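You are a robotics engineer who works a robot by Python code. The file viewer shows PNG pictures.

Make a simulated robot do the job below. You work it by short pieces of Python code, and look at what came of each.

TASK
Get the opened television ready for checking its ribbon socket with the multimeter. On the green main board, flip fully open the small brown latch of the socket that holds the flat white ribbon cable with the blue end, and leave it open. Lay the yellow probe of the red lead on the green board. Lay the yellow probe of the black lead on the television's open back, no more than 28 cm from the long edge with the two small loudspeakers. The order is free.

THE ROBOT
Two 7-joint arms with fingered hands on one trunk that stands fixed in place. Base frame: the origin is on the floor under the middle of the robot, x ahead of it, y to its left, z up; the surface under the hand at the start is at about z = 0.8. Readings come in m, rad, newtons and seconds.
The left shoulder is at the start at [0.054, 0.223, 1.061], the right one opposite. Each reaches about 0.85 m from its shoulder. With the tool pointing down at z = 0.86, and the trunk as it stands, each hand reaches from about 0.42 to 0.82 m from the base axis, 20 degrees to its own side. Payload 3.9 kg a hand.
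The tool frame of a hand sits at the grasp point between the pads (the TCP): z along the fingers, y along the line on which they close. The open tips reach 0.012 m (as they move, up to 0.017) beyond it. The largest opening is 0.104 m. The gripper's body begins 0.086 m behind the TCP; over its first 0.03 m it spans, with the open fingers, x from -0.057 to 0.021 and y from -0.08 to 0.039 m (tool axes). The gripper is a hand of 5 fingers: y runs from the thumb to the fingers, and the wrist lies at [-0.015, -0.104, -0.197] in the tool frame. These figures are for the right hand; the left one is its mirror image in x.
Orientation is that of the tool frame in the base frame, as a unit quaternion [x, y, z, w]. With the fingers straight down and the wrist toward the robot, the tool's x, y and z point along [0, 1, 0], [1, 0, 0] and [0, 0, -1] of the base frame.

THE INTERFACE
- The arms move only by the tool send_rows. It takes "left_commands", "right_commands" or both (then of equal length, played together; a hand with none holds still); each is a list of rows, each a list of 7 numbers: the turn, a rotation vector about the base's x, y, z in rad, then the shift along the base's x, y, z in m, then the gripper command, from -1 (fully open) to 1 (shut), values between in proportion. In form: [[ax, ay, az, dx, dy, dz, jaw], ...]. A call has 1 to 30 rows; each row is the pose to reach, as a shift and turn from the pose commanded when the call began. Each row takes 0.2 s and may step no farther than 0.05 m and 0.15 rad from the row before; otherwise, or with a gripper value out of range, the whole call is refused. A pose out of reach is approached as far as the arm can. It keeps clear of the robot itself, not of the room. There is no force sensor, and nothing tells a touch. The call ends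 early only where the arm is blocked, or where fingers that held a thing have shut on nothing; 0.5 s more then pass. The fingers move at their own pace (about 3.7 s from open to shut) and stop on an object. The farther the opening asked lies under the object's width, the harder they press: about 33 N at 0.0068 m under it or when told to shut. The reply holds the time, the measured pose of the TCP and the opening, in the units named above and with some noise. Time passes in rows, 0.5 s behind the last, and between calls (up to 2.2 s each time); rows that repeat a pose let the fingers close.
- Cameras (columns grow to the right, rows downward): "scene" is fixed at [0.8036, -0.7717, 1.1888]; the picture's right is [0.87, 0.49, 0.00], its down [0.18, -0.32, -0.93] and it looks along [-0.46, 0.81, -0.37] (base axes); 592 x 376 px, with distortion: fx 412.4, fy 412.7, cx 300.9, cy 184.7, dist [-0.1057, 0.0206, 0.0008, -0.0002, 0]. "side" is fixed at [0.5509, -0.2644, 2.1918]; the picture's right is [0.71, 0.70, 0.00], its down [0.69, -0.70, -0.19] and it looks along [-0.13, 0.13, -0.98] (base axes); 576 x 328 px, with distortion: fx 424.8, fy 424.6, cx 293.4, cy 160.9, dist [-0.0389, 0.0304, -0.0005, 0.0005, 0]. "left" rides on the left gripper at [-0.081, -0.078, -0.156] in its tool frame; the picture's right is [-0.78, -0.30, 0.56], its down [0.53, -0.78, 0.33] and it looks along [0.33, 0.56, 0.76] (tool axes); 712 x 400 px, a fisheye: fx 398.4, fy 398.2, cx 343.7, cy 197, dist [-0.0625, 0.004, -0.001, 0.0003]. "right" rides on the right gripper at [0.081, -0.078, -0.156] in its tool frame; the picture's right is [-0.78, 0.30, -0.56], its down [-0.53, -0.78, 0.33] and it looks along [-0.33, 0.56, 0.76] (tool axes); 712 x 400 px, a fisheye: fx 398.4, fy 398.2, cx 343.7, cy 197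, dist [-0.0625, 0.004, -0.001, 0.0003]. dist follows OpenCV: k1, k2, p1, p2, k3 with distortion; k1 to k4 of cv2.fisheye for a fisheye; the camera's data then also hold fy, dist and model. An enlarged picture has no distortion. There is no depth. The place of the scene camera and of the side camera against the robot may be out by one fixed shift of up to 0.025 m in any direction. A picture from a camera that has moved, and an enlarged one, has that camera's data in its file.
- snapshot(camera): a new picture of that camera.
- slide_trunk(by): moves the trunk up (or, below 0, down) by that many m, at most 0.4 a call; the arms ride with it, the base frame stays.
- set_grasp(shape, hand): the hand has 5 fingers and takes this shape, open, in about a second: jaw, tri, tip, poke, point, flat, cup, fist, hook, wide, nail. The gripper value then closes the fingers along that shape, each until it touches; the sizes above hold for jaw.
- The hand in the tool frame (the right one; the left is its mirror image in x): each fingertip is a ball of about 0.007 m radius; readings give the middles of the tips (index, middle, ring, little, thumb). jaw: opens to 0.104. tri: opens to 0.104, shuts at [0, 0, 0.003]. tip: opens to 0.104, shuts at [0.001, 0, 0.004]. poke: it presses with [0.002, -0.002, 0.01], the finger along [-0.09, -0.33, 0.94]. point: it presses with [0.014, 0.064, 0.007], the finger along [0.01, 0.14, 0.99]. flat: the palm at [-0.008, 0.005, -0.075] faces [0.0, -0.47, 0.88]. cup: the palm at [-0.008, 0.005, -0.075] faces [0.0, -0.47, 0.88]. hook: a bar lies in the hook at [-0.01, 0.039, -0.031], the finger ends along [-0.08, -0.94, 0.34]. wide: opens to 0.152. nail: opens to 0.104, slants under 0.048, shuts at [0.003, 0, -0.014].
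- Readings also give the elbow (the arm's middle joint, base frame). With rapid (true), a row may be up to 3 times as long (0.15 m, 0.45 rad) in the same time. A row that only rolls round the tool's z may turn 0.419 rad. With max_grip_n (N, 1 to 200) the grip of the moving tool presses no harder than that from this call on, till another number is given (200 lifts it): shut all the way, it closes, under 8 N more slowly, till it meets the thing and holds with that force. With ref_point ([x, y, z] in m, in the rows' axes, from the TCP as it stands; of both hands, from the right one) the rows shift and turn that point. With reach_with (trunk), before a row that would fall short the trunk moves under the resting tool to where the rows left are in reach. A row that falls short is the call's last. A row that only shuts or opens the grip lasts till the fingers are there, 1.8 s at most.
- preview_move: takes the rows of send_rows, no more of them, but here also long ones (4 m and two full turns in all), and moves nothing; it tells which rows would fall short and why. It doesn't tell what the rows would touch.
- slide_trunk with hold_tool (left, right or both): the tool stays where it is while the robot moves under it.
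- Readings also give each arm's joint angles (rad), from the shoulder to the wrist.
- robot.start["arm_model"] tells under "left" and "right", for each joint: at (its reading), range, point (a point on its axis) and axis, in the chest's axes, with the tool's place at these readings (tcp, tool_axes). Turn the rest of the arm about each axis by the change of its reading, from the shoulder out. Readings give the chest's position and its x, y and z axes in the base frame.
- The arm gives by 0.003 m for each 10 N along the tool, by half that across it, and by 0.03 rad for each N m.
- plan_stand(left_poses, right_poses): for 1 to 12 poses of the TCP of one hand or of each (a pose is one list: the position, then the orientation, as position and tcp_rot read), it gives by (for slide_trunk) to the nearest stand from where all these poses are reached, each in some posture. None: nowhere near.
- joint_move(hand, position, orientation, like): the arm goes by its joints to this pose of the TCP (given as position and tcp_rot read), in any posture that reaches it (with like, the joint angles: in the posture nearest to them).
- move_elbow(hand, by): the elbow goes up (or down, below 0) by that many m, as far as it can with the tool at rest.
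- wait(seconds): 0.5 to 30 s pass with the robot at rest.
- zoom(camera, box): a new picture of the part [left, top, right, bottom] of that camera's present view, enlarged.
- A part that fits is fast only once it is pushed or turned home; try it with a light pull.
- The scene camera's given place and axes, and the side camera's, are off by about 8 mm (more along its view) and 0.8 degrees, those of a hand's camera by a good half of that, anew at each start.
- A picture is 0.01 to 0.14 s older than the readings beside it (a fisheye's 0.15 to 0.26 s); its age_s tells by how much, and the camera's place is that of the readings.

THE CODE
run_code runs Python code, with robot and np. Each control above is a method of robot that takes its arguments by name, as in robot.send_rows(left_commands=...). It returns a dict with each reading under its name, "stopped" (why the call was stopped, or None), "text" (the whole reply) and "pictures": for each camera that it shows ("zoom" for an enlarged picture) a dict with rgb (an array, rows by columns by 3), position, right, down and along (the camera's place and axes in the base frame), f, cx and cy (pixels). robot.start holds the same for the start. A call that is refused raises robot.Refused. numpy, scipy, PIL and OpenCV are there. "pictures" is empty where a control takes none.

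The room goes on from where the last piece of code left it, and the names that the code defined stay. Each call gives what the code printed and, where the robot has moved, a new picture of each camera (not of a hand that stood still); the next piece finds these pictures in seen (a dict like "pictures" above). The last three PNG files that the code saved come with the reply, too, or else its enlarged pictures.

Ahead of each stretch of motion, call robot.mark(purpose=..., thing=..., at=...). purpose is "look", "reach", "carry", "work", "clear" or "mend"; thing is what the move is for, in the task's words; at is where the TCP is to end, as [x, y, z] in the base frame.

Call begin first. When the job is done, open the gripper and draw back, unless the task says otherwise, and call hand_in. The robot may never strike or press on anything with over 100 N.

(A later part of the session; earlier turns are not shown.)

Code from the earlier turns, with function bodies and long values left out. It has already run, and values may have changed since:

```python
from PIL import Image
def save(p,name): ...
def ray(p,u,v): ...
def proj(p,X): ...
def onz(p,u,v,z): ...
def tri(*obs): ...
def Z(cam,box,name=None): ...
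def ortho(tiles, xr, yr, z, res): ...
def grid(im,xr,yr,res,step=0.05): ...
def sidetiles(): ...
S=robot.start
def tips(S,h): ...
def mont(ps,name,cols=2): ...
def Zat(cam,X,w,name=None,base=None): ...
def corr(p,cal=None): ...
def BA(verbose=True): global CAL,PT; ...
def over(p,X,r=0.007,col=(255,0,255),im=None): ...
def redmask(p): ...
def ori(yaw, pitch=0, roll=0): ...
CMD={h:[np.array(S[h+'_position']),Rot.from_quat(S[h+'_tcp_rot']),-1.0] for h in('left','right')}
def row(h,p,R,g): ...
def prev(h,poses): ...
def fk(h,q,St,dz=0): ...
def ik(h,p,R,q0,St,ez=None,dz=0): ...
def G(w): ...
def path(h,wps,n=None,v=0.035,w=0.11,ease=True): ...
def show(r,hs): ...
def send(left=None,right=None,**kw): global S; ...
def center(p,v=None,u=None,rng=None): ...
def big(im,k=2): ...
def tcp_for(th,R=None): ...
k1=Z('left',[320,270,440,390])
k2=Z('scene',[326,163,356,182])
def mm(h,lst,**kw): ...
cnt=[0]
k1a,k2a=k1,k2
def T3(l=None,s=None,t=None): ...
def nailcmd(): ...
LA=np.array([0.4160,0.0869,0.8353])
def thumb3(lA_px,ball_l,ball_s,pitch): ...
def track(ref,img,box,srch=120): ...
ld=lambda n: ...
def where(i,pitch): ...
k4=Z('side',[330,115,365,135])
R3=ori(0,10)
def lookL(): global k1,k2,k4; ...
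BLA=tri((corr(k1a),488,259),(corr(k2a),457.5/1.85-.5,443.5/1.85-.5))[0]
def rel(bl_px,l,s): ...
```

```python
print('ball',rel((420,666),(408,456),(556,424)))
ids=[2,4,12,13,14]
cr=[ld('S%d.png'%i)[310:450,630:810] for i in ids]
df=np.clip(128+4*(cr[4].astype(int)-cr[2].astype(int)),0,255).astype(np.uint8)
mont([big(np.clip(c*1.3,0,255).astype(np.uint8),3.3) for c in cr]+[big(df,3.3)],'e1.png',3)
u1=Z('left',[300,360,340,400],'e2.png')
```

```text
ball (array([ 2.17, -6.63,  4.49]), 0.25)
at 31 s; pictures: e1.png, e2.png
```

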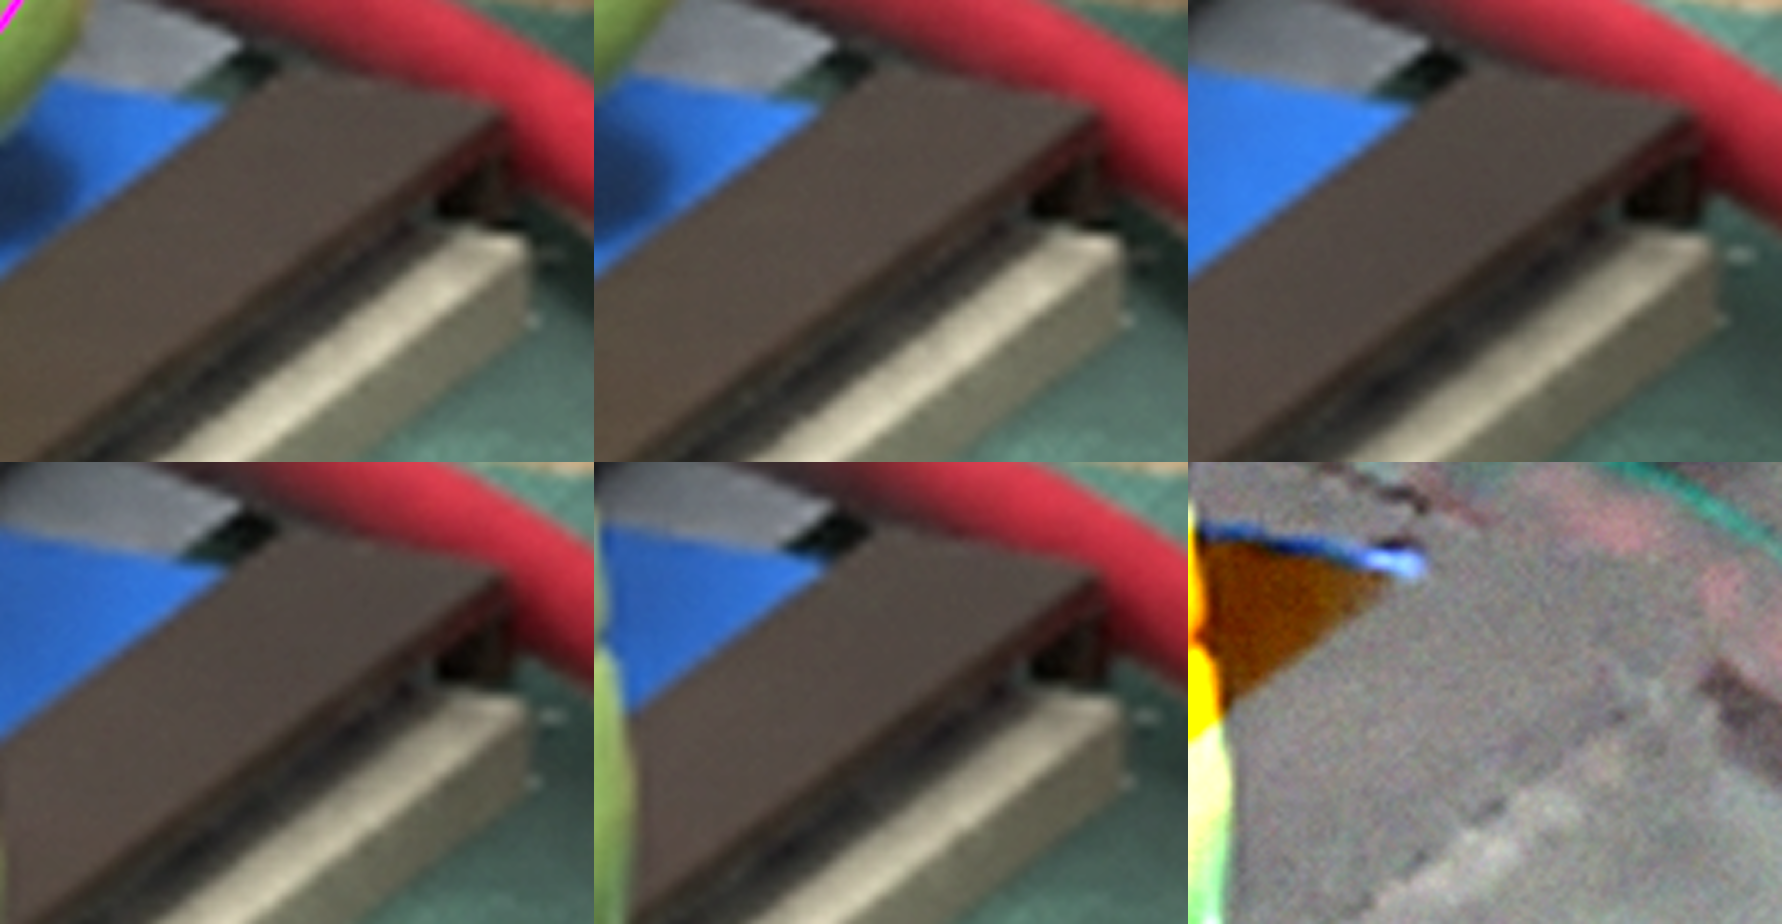

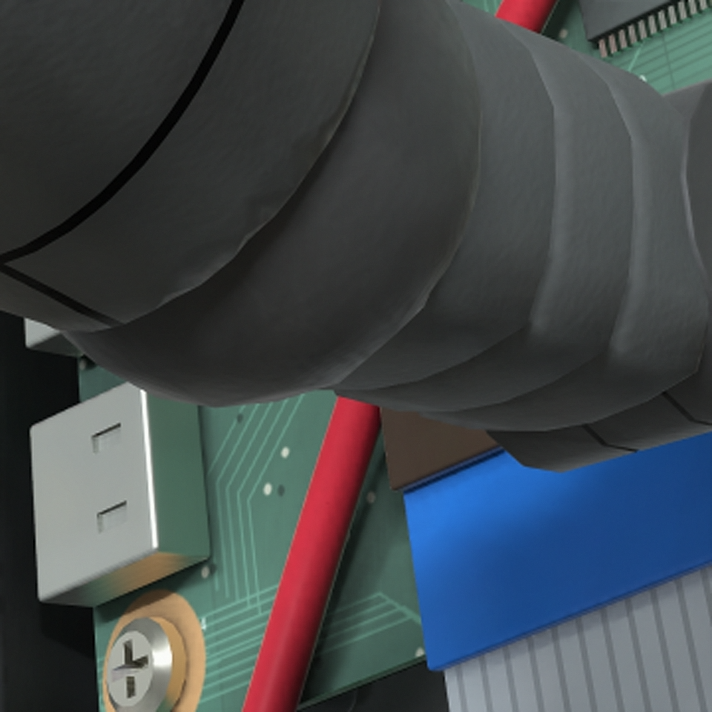

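```python
robot.mark(purpose='mend',thing='small brown latch: flat thumbnail to its lip',at=[0.432,0.105,0.858])
p0=CMD['left'][0]
r=send(left=path('left',[(p0+[0,-0.005,0.002],R3,G(0.085)),(p0+[-0.002,-0.003,0.012],R3,G(0.09)),([0.458,0.098,0.871],R3,G(0.1))],n=6))
r=robot.set_grasp(shape='nail',hand='left');CMD['left'][2]=-1
r=send(left=path('left',[([0.44,0.104,0.868],R3,G(0.04)),([0.432,0.105,0.861],R3,G(0.028))],n=14),max_grip_n=15)
def lookL():
    global k1,k2,k4
    k1=Z('left',[300,250,440,390]); k2=Z('scene',[326,163,356,182]); k4=Z('scene',[315,145,375,183])
    cnt[0]+=1
    save(k1,'L%d.png'%cnt[0]); Image.fromarray(big(k2,1.85)).save('S%d.png'%cnt[0]); Image.fromarray(big(k4,1.85)).save('T%d.png'%cnt[0])
lookL()
```

```text
t 32.8 stopped None chest [0.0145, -0.0004, 1.0669]
left pos [0.4568, 0.0994, 0.8694] cmd [0.458 0.098 0.871] roterr [ 0.0029 -0.001  -0.0012] gap 0.0925 elbow [0.3166, 0.4163, 1.0184] q [1.543, 0.686, -1.442, 2.332, 0.654, -1.689, 1.531]
 tips tool [[0.0005, 0.0564, 0.0027], [0.0087, -0.0034, -0.047], [0.0249, -0.0065, -0.0553], [0.037, -0.0073, -0.0621], [0.0008, -0.0569, 0.0018]]
 tips base [[0.5128, 0.0998, 0.8766], [0.4453, 0.108, 0.9151], [0.4408, 0.1242, 0.9228], [0.4388, 0.1362, 0.9294], [0.4011, 0.1003, 0.8577]]
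t 36.9 stopped None chest [0.0144, -0.0005, 1.0669]
left pos [0.4309, 0.1048, 0.8621] cmd [0.432 0.105 0.861] roterr [ 0.0043  0.0004 -0.001 ] gap 0.0272 elbow [0.3083, 0.4195, 1.0116] q [1.511, 0.709, -1.456, 2.419, 0.621, -1.733, 1.574]
 tips tool [[-0.0022, 0.0206, -0.0139], [0.0095, -0.0048, -0.0462], [0.0256, -0.0071, -0.0544], [0.0365, -0.0079, -0.0621], [-0.0022, -0.0212, -0.0141]]
 tips base [[0.4488, 0.1025, 0.8793], [0.4182, 0.1141, 0.9068], [0.4145, 0.1302, 0.9146], [0.4124, 0.1411, 0.9221], [0.4076, 0.1026, 0.8723]]
at 37 s; pictures: scene, left, side, L15.png, S15.png, T15.png
```

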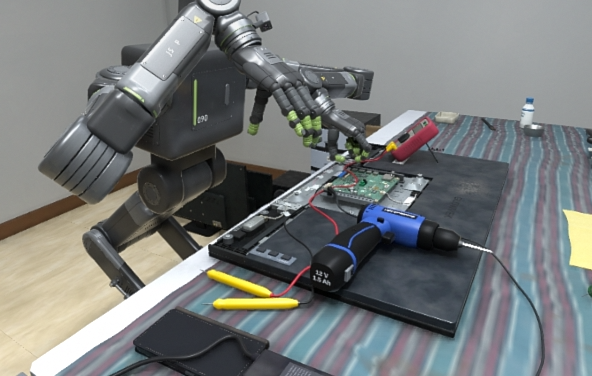

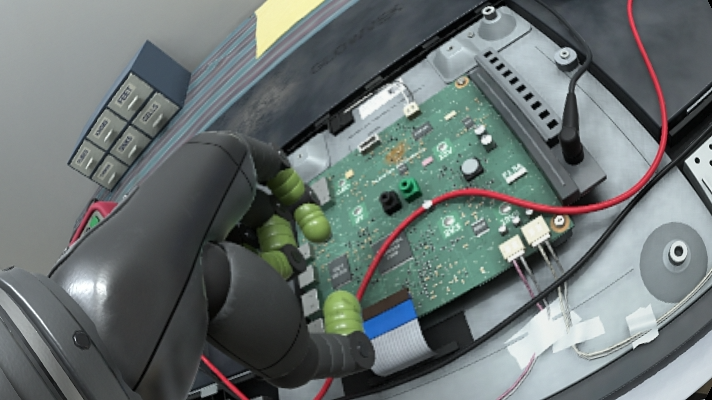

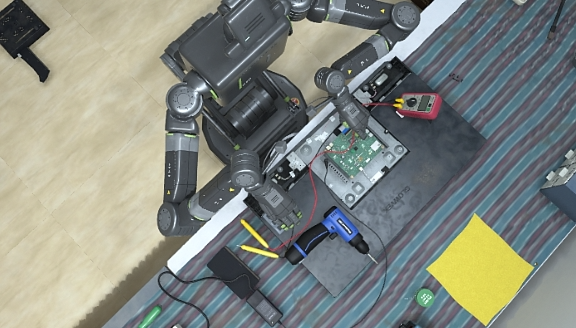

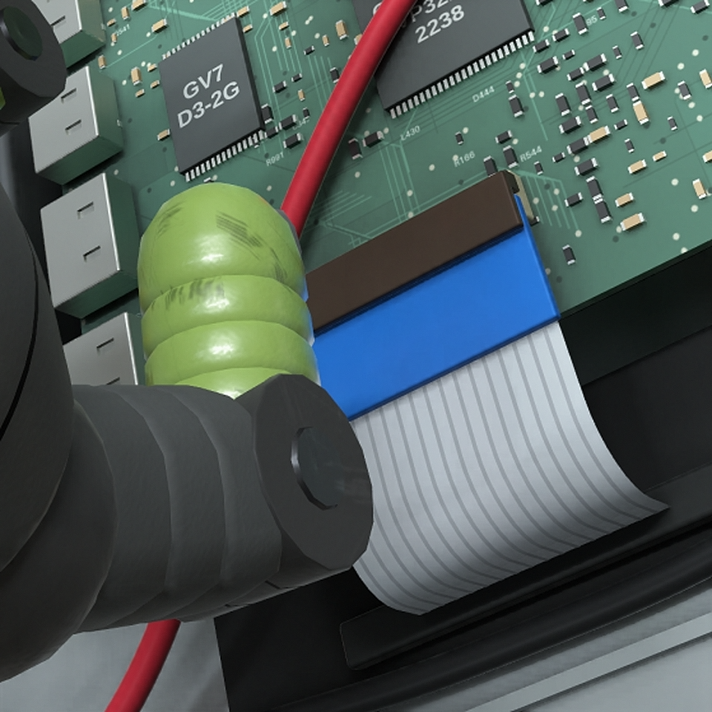

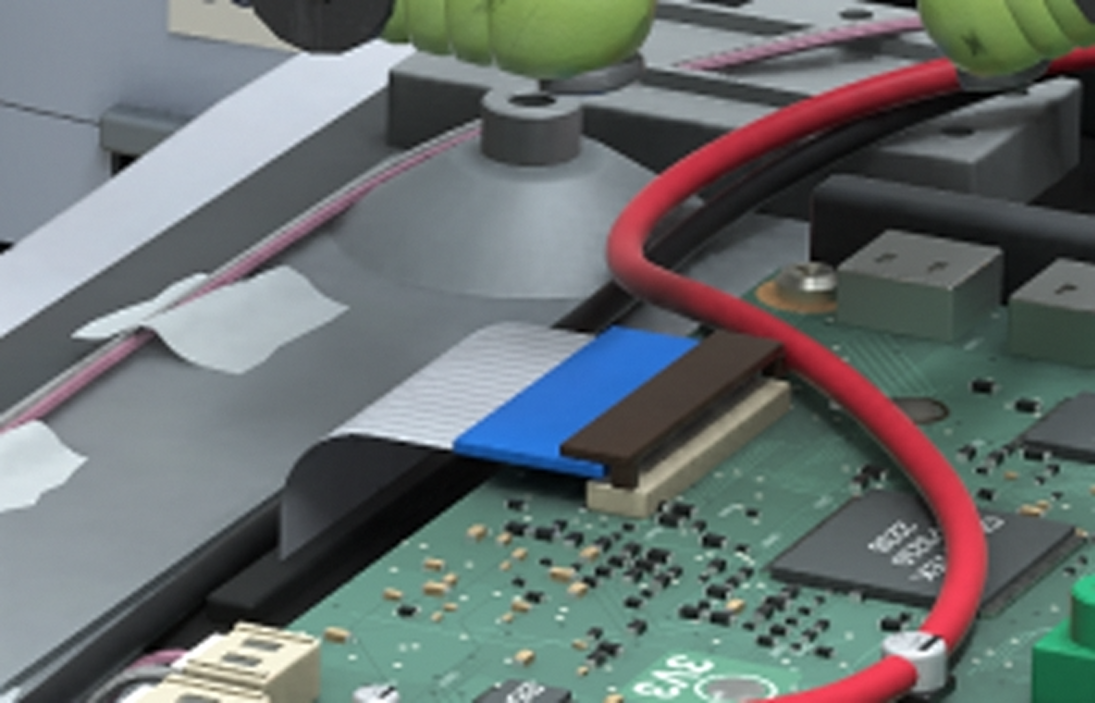

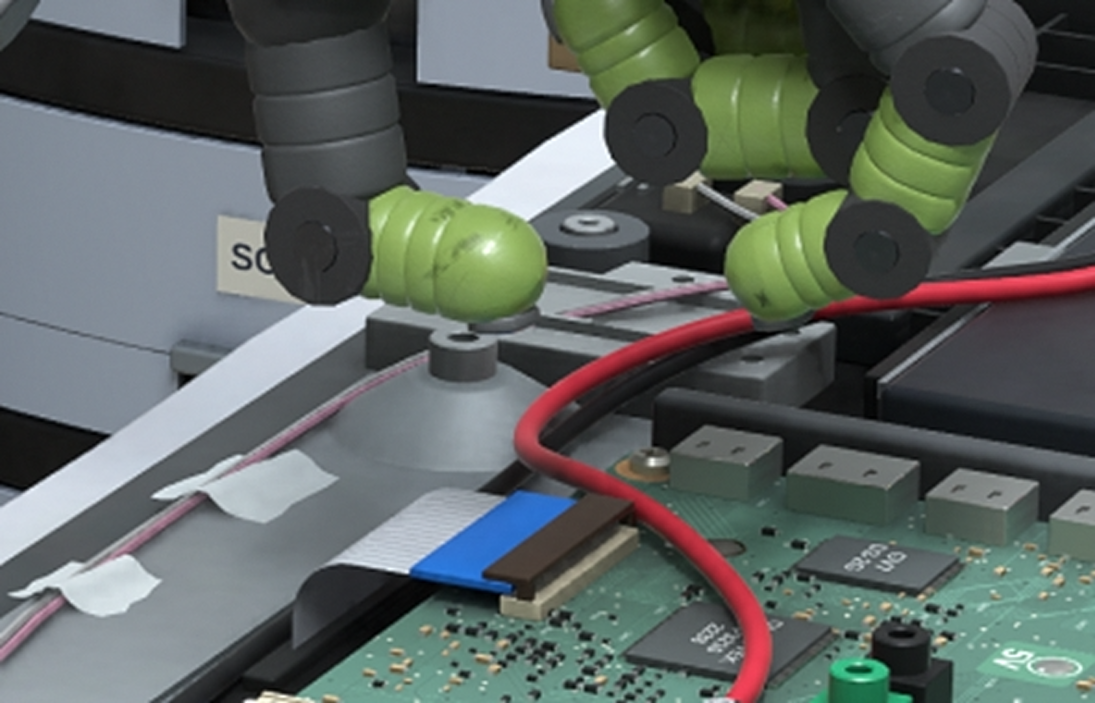

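```python
n1=Z('scene',[328,153,348,166]);Image.fromarray(big(np.clip(n1['rgb']*1.2,0,255).astype(np.uint8),2.5)).save('f1.png')
n2=Z('scene',[350,152,370,165]);Image.fromarray(big(np.clip(n2['rgb']*1.2,0,255).astype(np.uint8),2.5)).save('f2.png')
th=tips(S,'left')[4]
print(proj(corr(n1),[th,th+[0.01,0,0],th+[0,0.01,0],th+[0,0,0.01]])*2.5)
```

```text
[[860.2416 461.7499]
 [997.4637 483.361 ]
 [921.2425 419.685 ]
 [863.5458 319.5839]]
at 37 s; pictures: f1.png, f2.png
```

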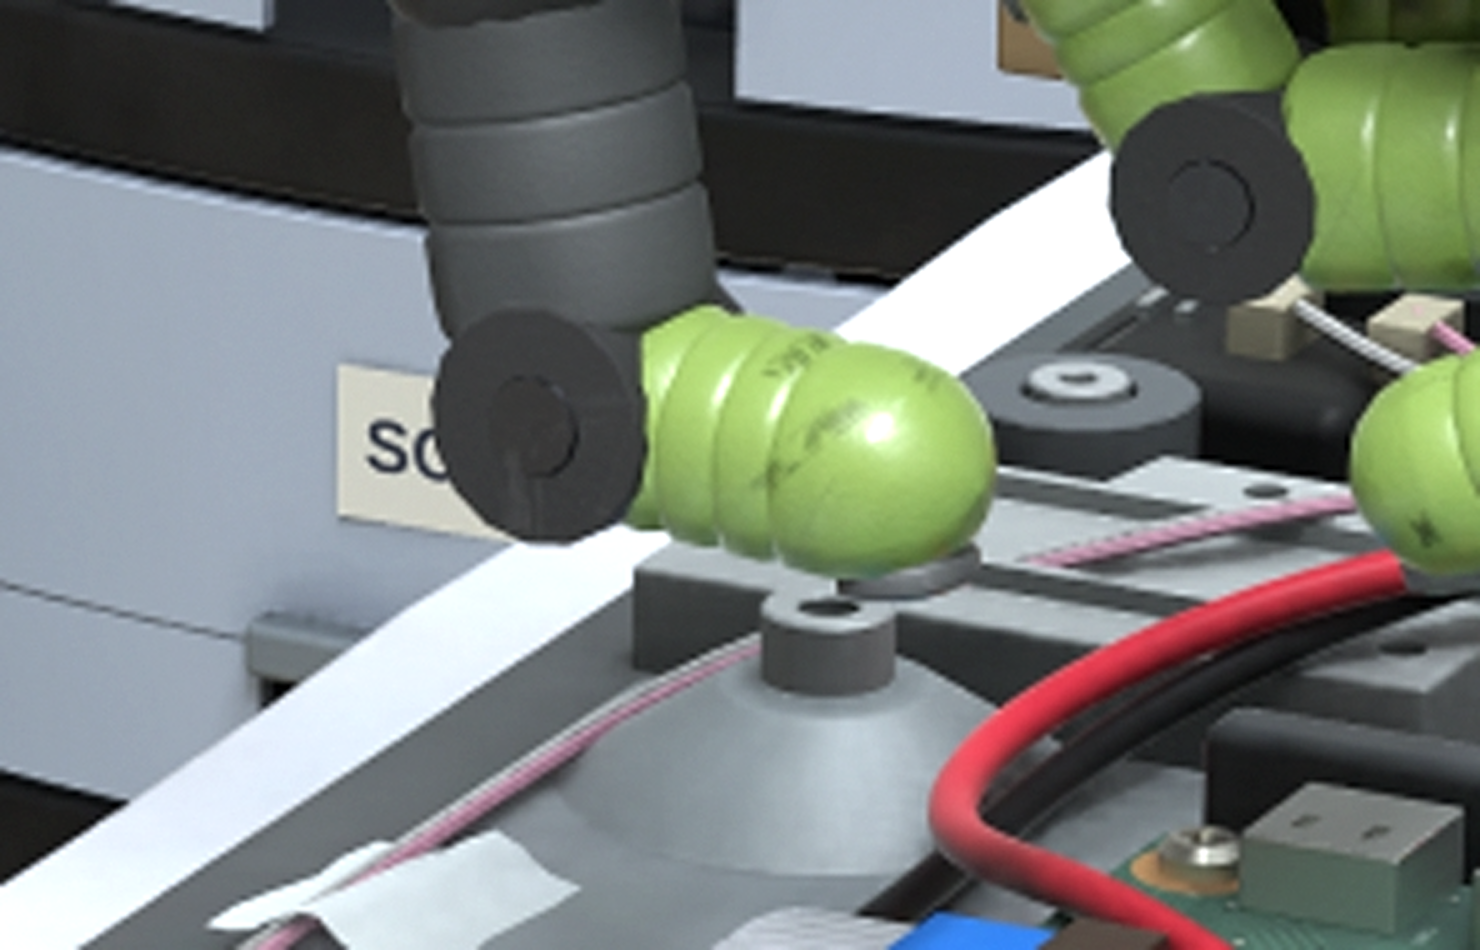

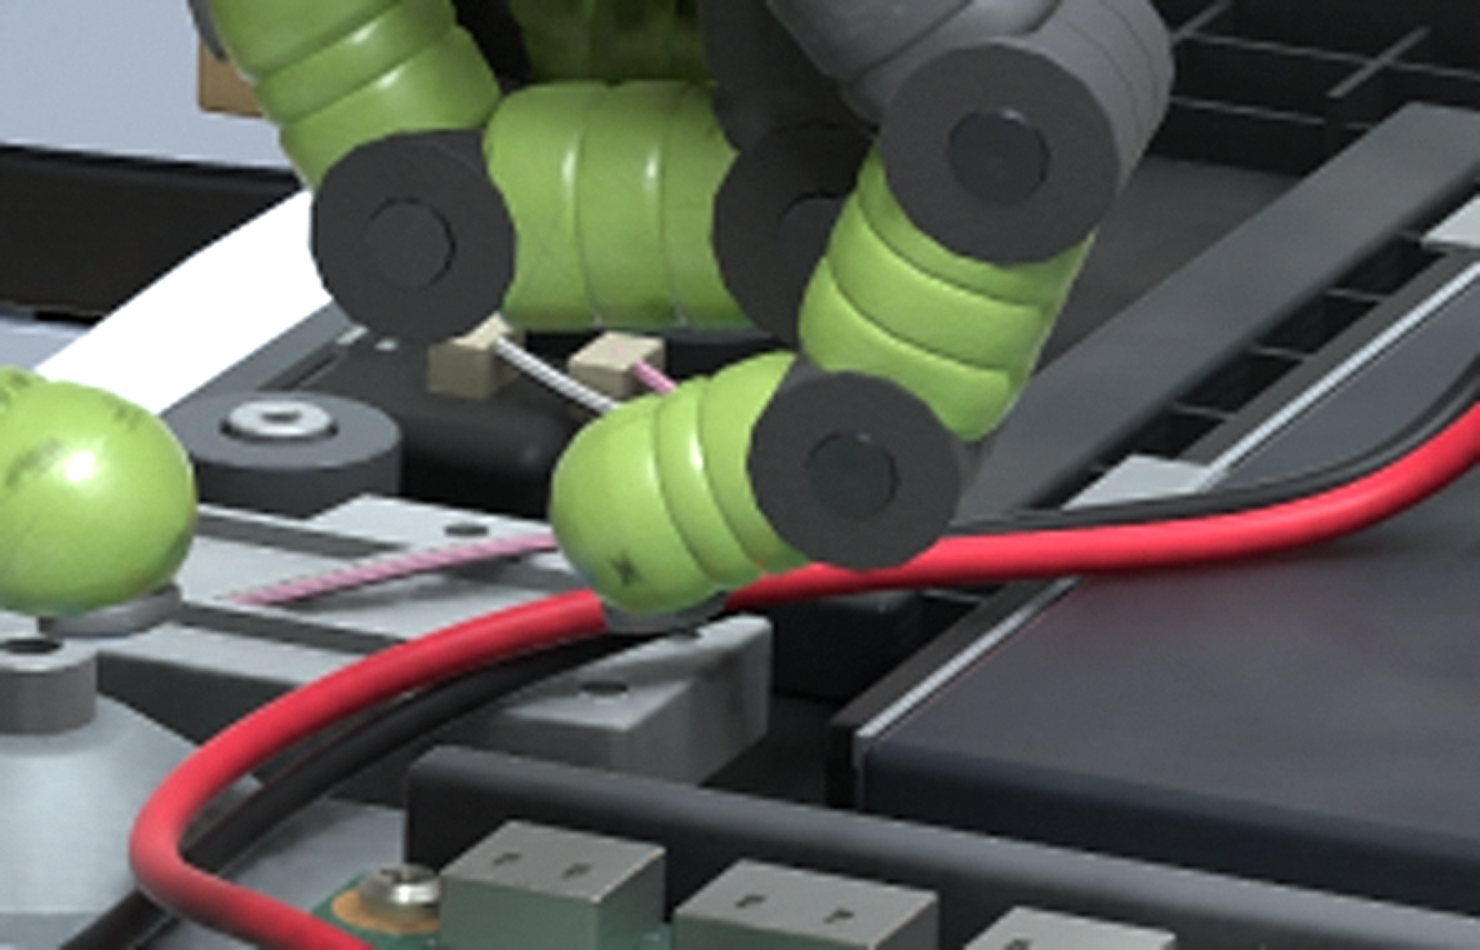

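```python
R4=ori(0,5)
r=send(left=path('left',[([0.4405,0.106,0.854],R4,G(0.055))],n=6))
lookL()
```

```text
t 38.6 stopped None chest [0.0144, -0.0004, 1.0669]
left pos [0.4391, 0.1078, 0.8539] cmd [0.4405 0.106  0.854 ] roterr [-0.0028 -0.0033 -0.0001] gap 0.0547 elbow [0.3046, 0.4255, 1.0067] q [1.506, 0.721, -1.424, 2.346, 0.714, -1.679, 1.522]
 tips tool [[-0.0002, 0.034, -0.0091], [0.0095, -0.0048, -0.0462], [0.0256, -0.0071, -0.0544], [0.0365, -0.0079, -0.0621], [0.0001, -0.0356, -0.0103]]
 tips base [[0.4721, 0.1076, 0.866], [0.4301, 0.1174, 0.8994], [0.4271, 0.1336, 0.9074], [0.4256, 0.1445, 0.9149], [0.4027, 0.1079, 0.8609]]
at 39 s; pictures: scene, left, side, L16.png, S16.png, T16.png
```

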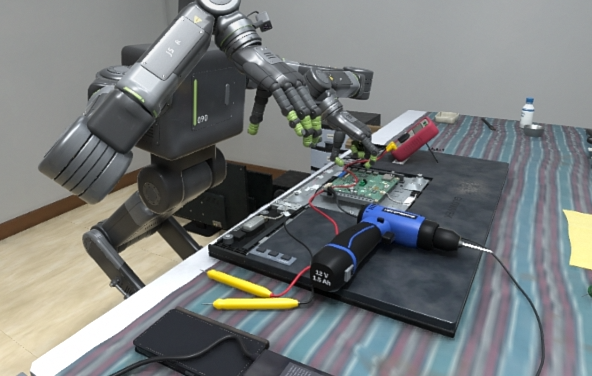

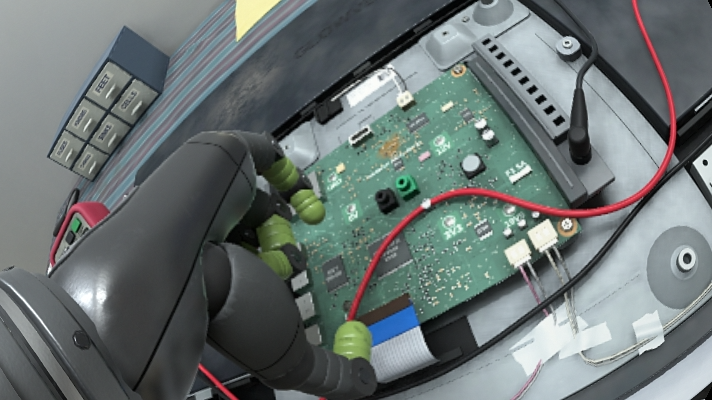

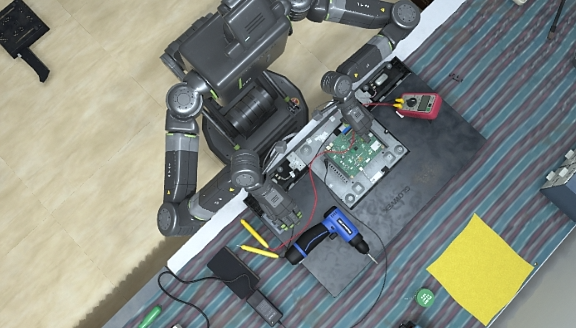

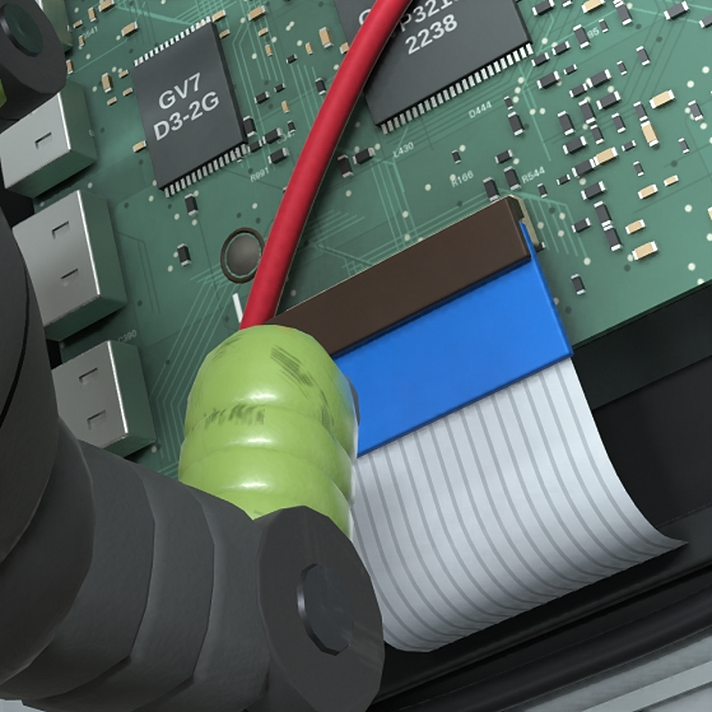

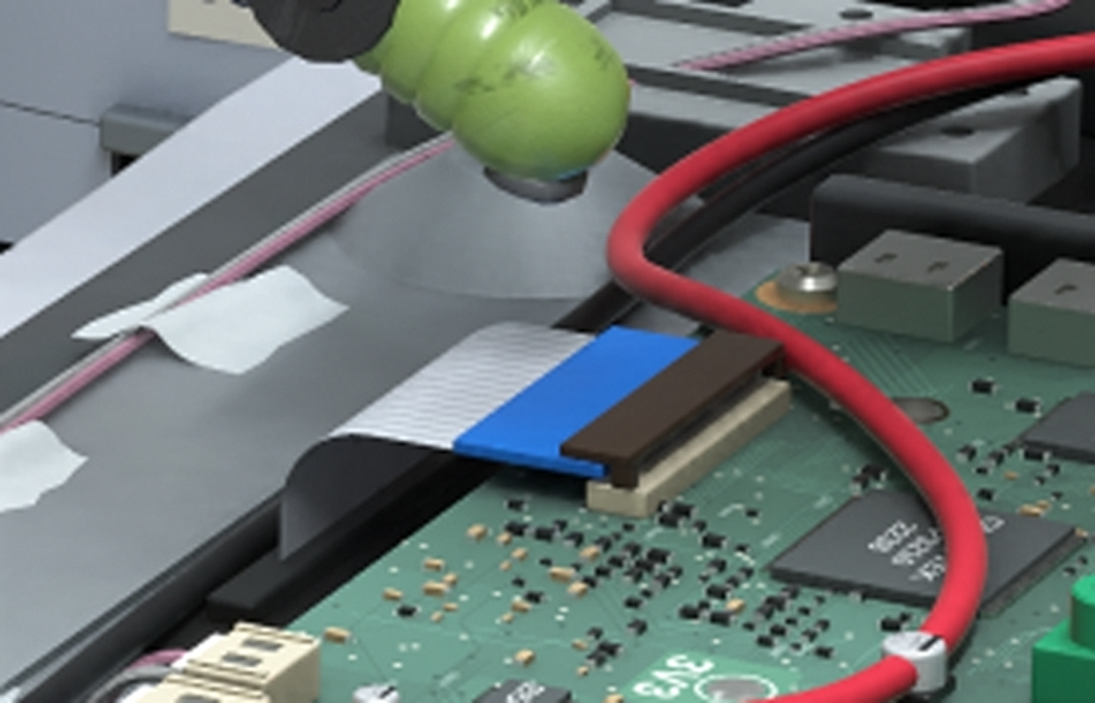

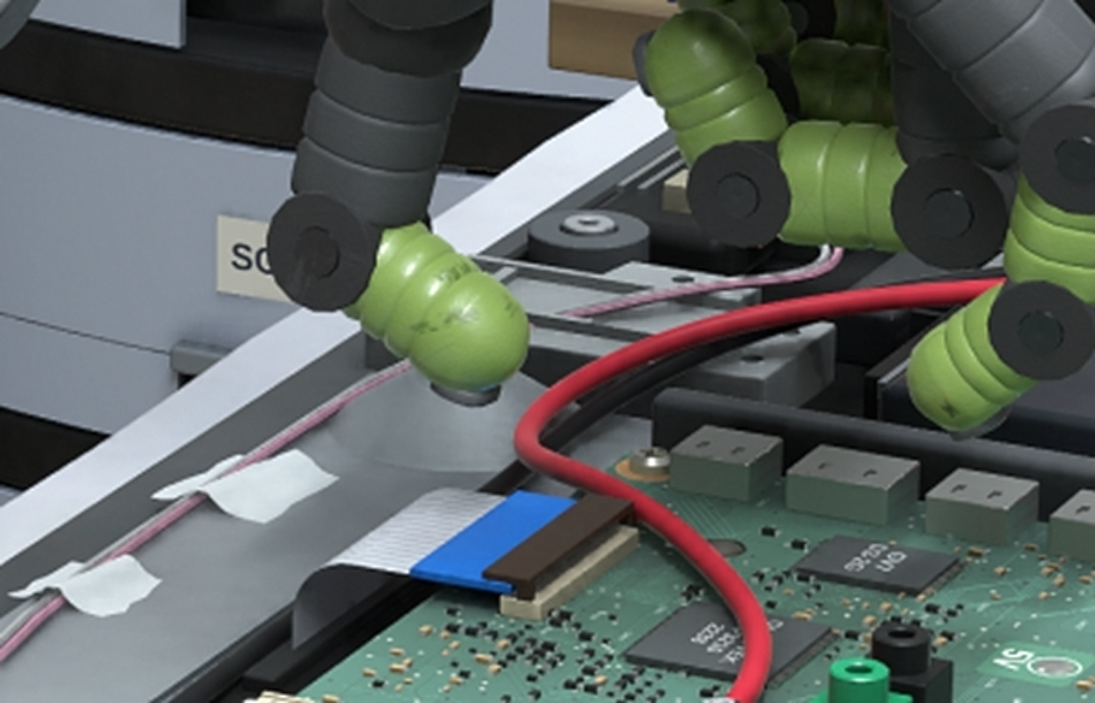

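```python
def relA(a_px,l,s,A=None):
    A=LA if A is None else A
    q=corr(k1);o,dv=ray(q,*a_px); q['position']=A-dv*np.linalg.norm(A-k1['position'])
    X,e=tri((q,*l),(corr(k2),(s[0]+.5)/1.85-.5,(s[1]+.5)/1.85-.5))
    return ((X-LA)*1000).round(2),round(e[0]*1000,2)
b,e_=relA((527,257),(273,408),(541,92));print(b,e_)
dl=np.array([-6.3,18,8.5])-b;print(dl)
robot.mark(purpose='reach',thing='small brown latch: thumbnail to its lip',at=(CMD['left'][0]+dl/1000).round(4).tolist())
r=send(left=path('left',[(CMD['left'][0]+dl/1000,R4,G(0.055))],n=6))
def lookL():
    global k1,k2
    k1=Z('left',[300,250,440,390]); k2=Z('scene',[326,163,356,182])
    cnt[0]+=1
    save(k1,'L%d.png'%cnt[0]); im=big(k2,1.85); Image.fromarray(im).save('S%d.png'%cnt[0])
    Image.fromarray(big(np.clip(im[230:530,440:840]*1.25,0,255).astype(np.uint8),2.5)).save('C%d.png'%cnt[0])
def where2():
    i=cnt[0]
    a,s1=track(ld('L16.png'),ld('L%d.png'%i),(205,350,340,520),50)
    b,s2=track(ld('L16.png'),ld('L%d.png'%i),(495,225,550,285),200)
    c,s3=track(ld('S16.png'),ld('S%d.png'%i),(440,20,600,125),300)
    return relA(np.array((527,257))+b,np.array((273,408))+a,np.array((541,92))+c),a,b,c,(s1,s2,s3)
lookL();print(where2())
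```

```text
[-11.49  19.8   25.8 ] 0.01
[  5.19  -1.8  -17.3 ]
t 40.0 stopped None chest [0.017, -0.0011, 1.0672]
left pos [0.4452, 0.1055, 0.8365] cmd [0.4457 0.1042 0.8367] roterr [-0.0028 -0.0033 -0.0015] gap 0.0542 elbow [0.3081, 0.4258, 1.0018] q [1.496, 0.717, -1.47, 2.323, 0.668, -1.641, 1.532]
 tips tool [[-0.0002, 0.034, -0.0091], [0.0095, -0.0048, -0.0462], [0.0256, -0.0071, -0.0544], [0.0365, -0.0079, -0.0621], [0.0001, -0.0356, -0.0103]]
 tips base [[0.4782, 0.1053, 0.8486], [0.4363, 0.1151, 0.8821], [0.4333, 0.1313, 0.89], [0.4318, 0.1422, 0.8975], [0.4088, 0.1057, 0.8435]]
((array([-6.48, 18.71,  8.04]), 0.11), array([-1,  0]), array([-76,  16]), array([ 42, 194]), (0.92, 0.93, 0.98))
at 40 s; pictures: scene, left, side, L17.png, S17.png, C17.png
```

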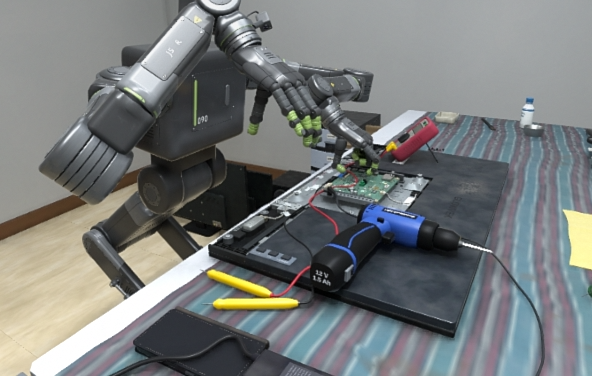

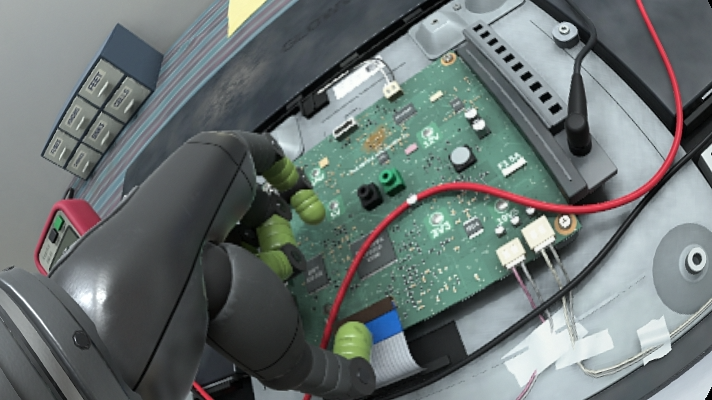

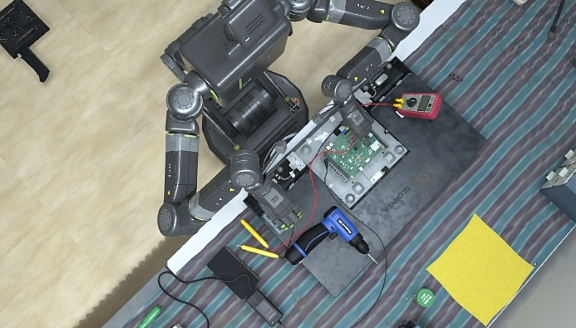

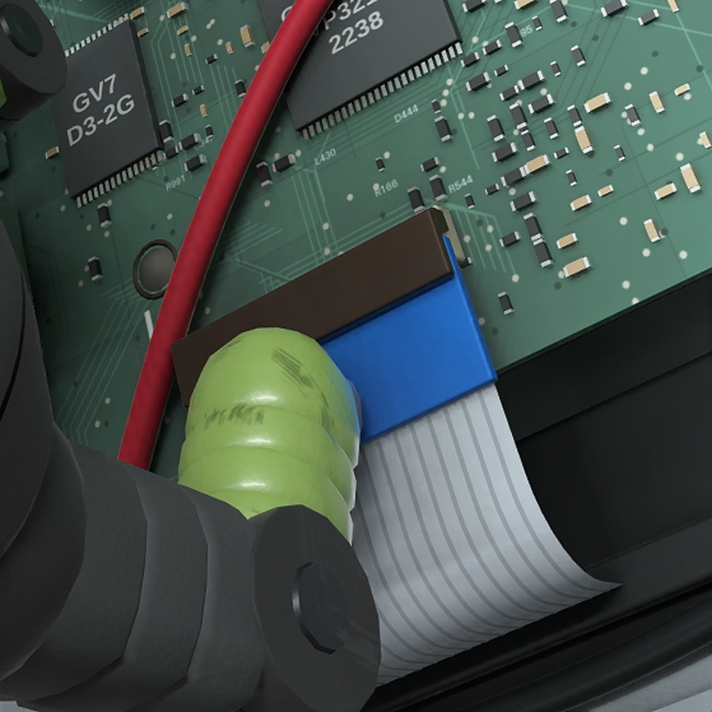

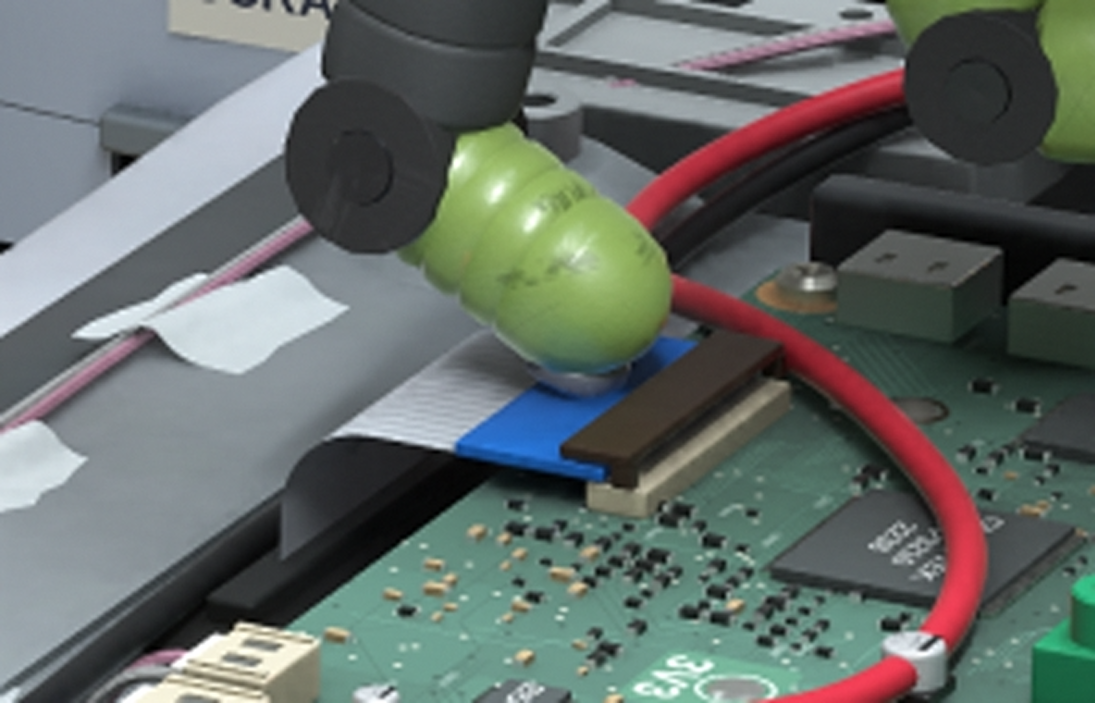

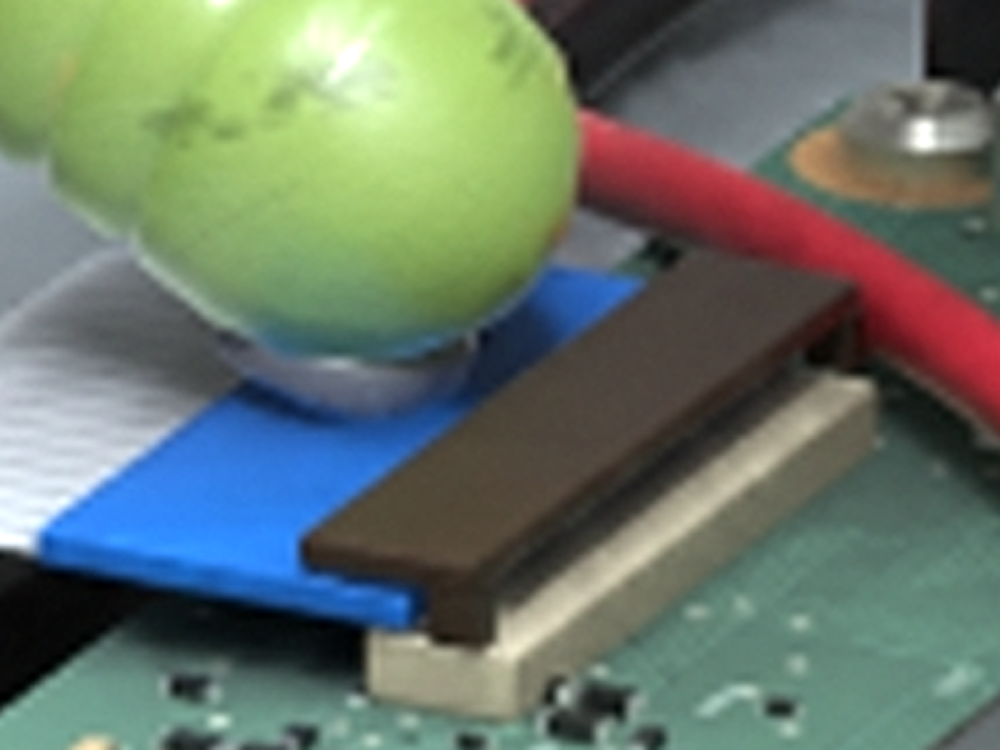

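```python
robot.mark(purpose='work',thing='small brown latch: flip it open with the thumbnail',at=(CMD['left'][0]+[0.006,0,0]).round(4).tolist())
r=mm('left',[(1.3,0,0),(2.6,0,-0.1),(3.9,0,-0.2),(5.0,0,-0.2),(6.0,0,-0.2)])
lookL();print(where2())
```

```text
t 41.4 stopped None chest [0.015, 0.0001, 1.0669]
left pos [0.4479, 0.1057, 0.838] cmd [0.4517 0.1042 0.8365] roterr [ 0.0015  0.001  -0.0014] gap 0.0549 elbow [0.3056, 0.4249, 1.0038] q [1.497, 0.716, -1.464, 2.304, 0.679, -1.63, 1.517]
 tips tool [[-0.0002, 0.034, -0.0091], [0.0095, -0.0048, -0.0462], [0.0256, -0.0071, -0.0544], [0.0365, -0.0079, -0.0621], [-0.0001, -0.0359, -0.0089]]
 tips base [[0.481, 0.1054, 0.85], [0.4391, 0.1151, 0.8836], [0.4362, 0.1312, 0.8916], [0.4347, 0.1421, 0.8992], [0.4114, 0.1056, 0.8438]]
((array([-2.62, 18.84,  8.64]), 0.38), array([3, 8]), array([-51,  64]), array([ 77, 197]), (0.83, 0.9, 0.94))
at 41 s; pictures: scene, left, side, L18.png, S18.png, C18.png
```

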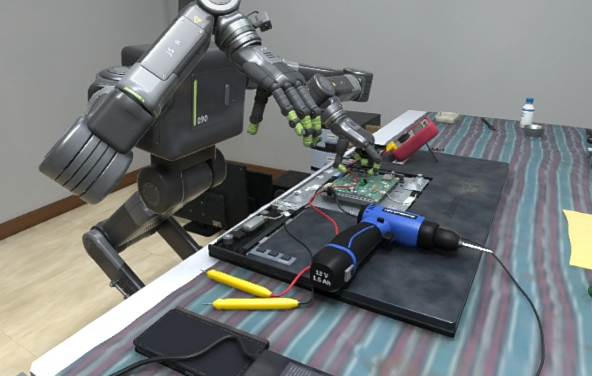

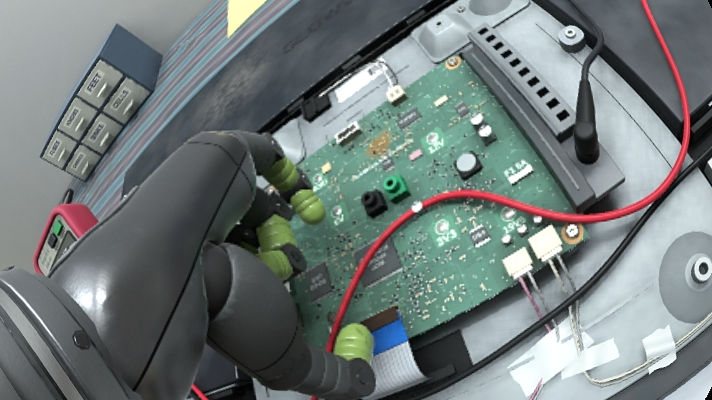

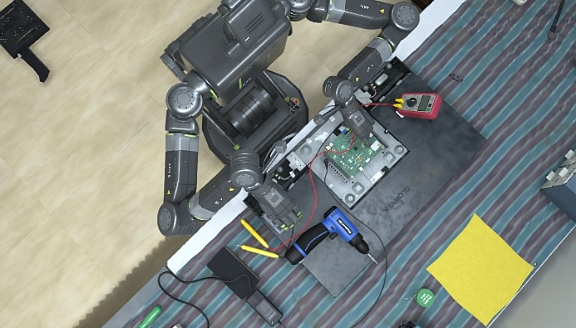

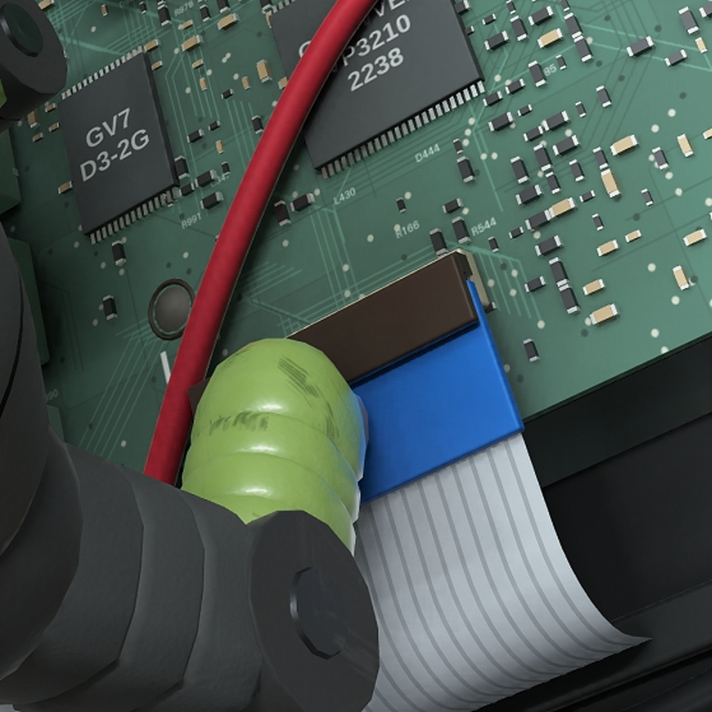

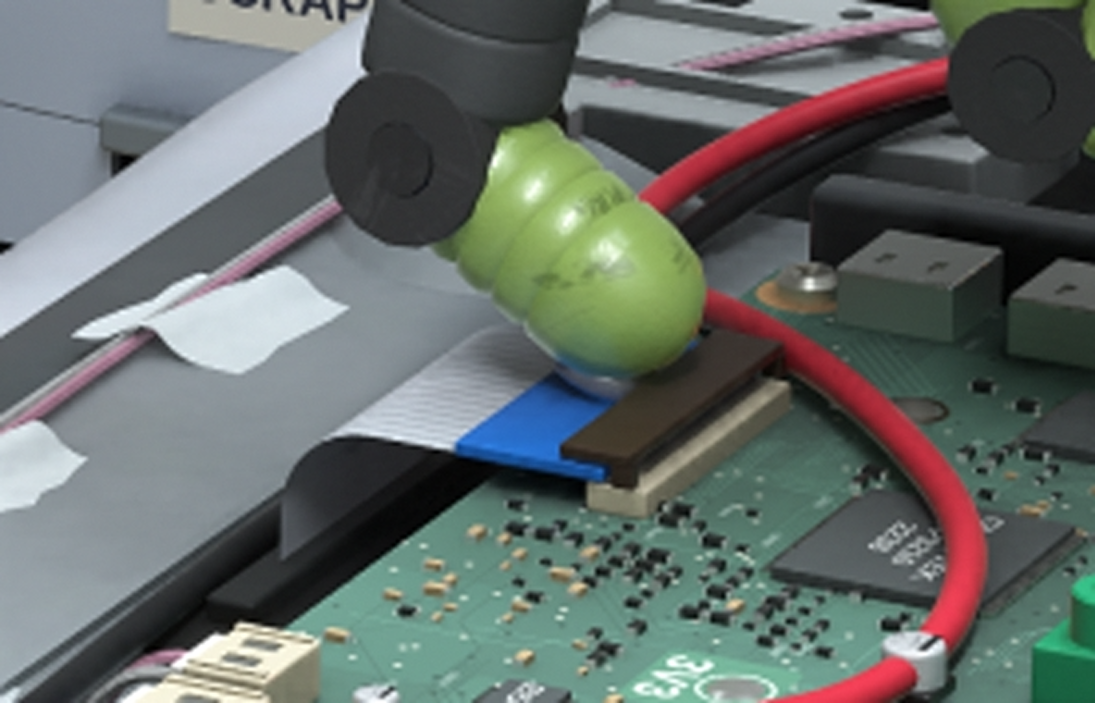

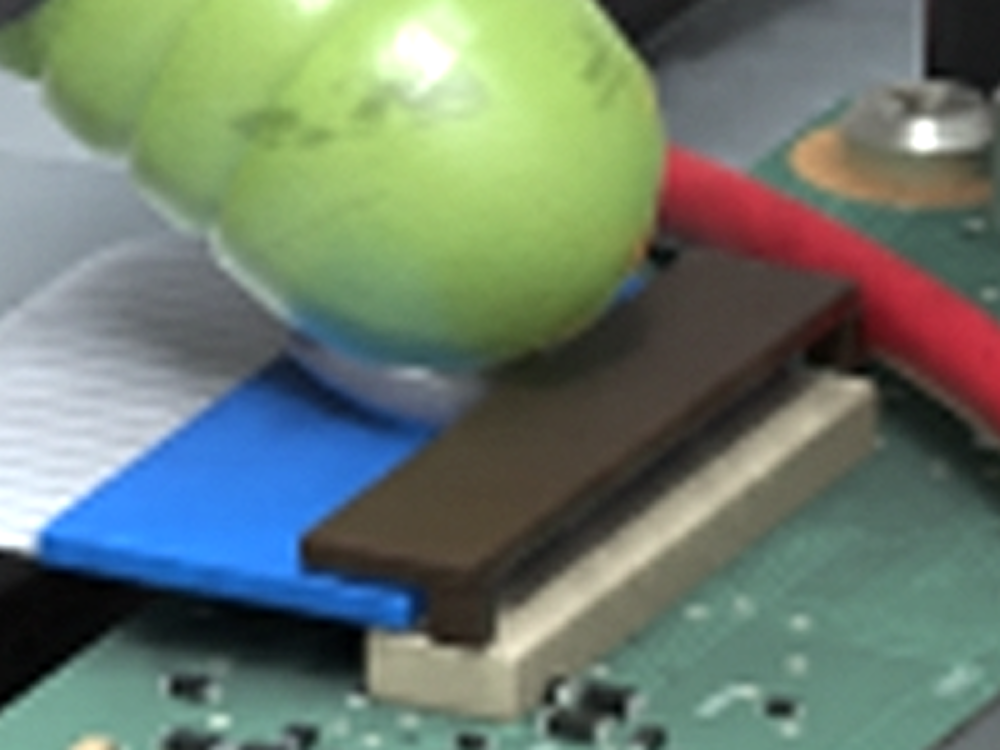

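```python
r=mm('left',[(0.1,0,0.7),(0.2,0,1.4),(0.3,0,2.1),(0.4,0,2.8),(0.5,0,3.4)])
lookL();print(where2())
```

```text
t 42.7 stopped None chest [0.0155, 0.0004, 1.0667]
left pos [0.4482, 0.1055, 0.8385] cmd [0.4522 0.1042 0.8399] roterr [ 0.0016  0.001  -0.0042] gap 0.0554 elbow [0.3086, 0.4236, 1.0052] q [1.499, 0.712, -1.463, 2.302, 0.682, -1.634, 1.515]
 tips tool [[-0.0002, 0.034, -0.0091], [0.0095, -0.0048, -0.0462], [0.0256, -0.0071, -0.0544], [0.0365, -0.0079, -0.0621], [-0.0002, -0.0376, -0.0092]]
 tips base [[0.4813, 0.1051, 0.8505], [0.4395, 0.115, 0.8841], [0.4365, 0.1311, 0.8921], [0.4351, 0.142, 0.8997], [0.4099, 0.1055, 0.8444]]
((array([-2.51, 18.56,  8.92]), 0.48), array([0, 8]), array([-54,  67]), array([ 76, 196]), (0.82, 0.89, 0.93))
at 43 s; pictures: scene, side, L19.png, S19.png, C19.png
```

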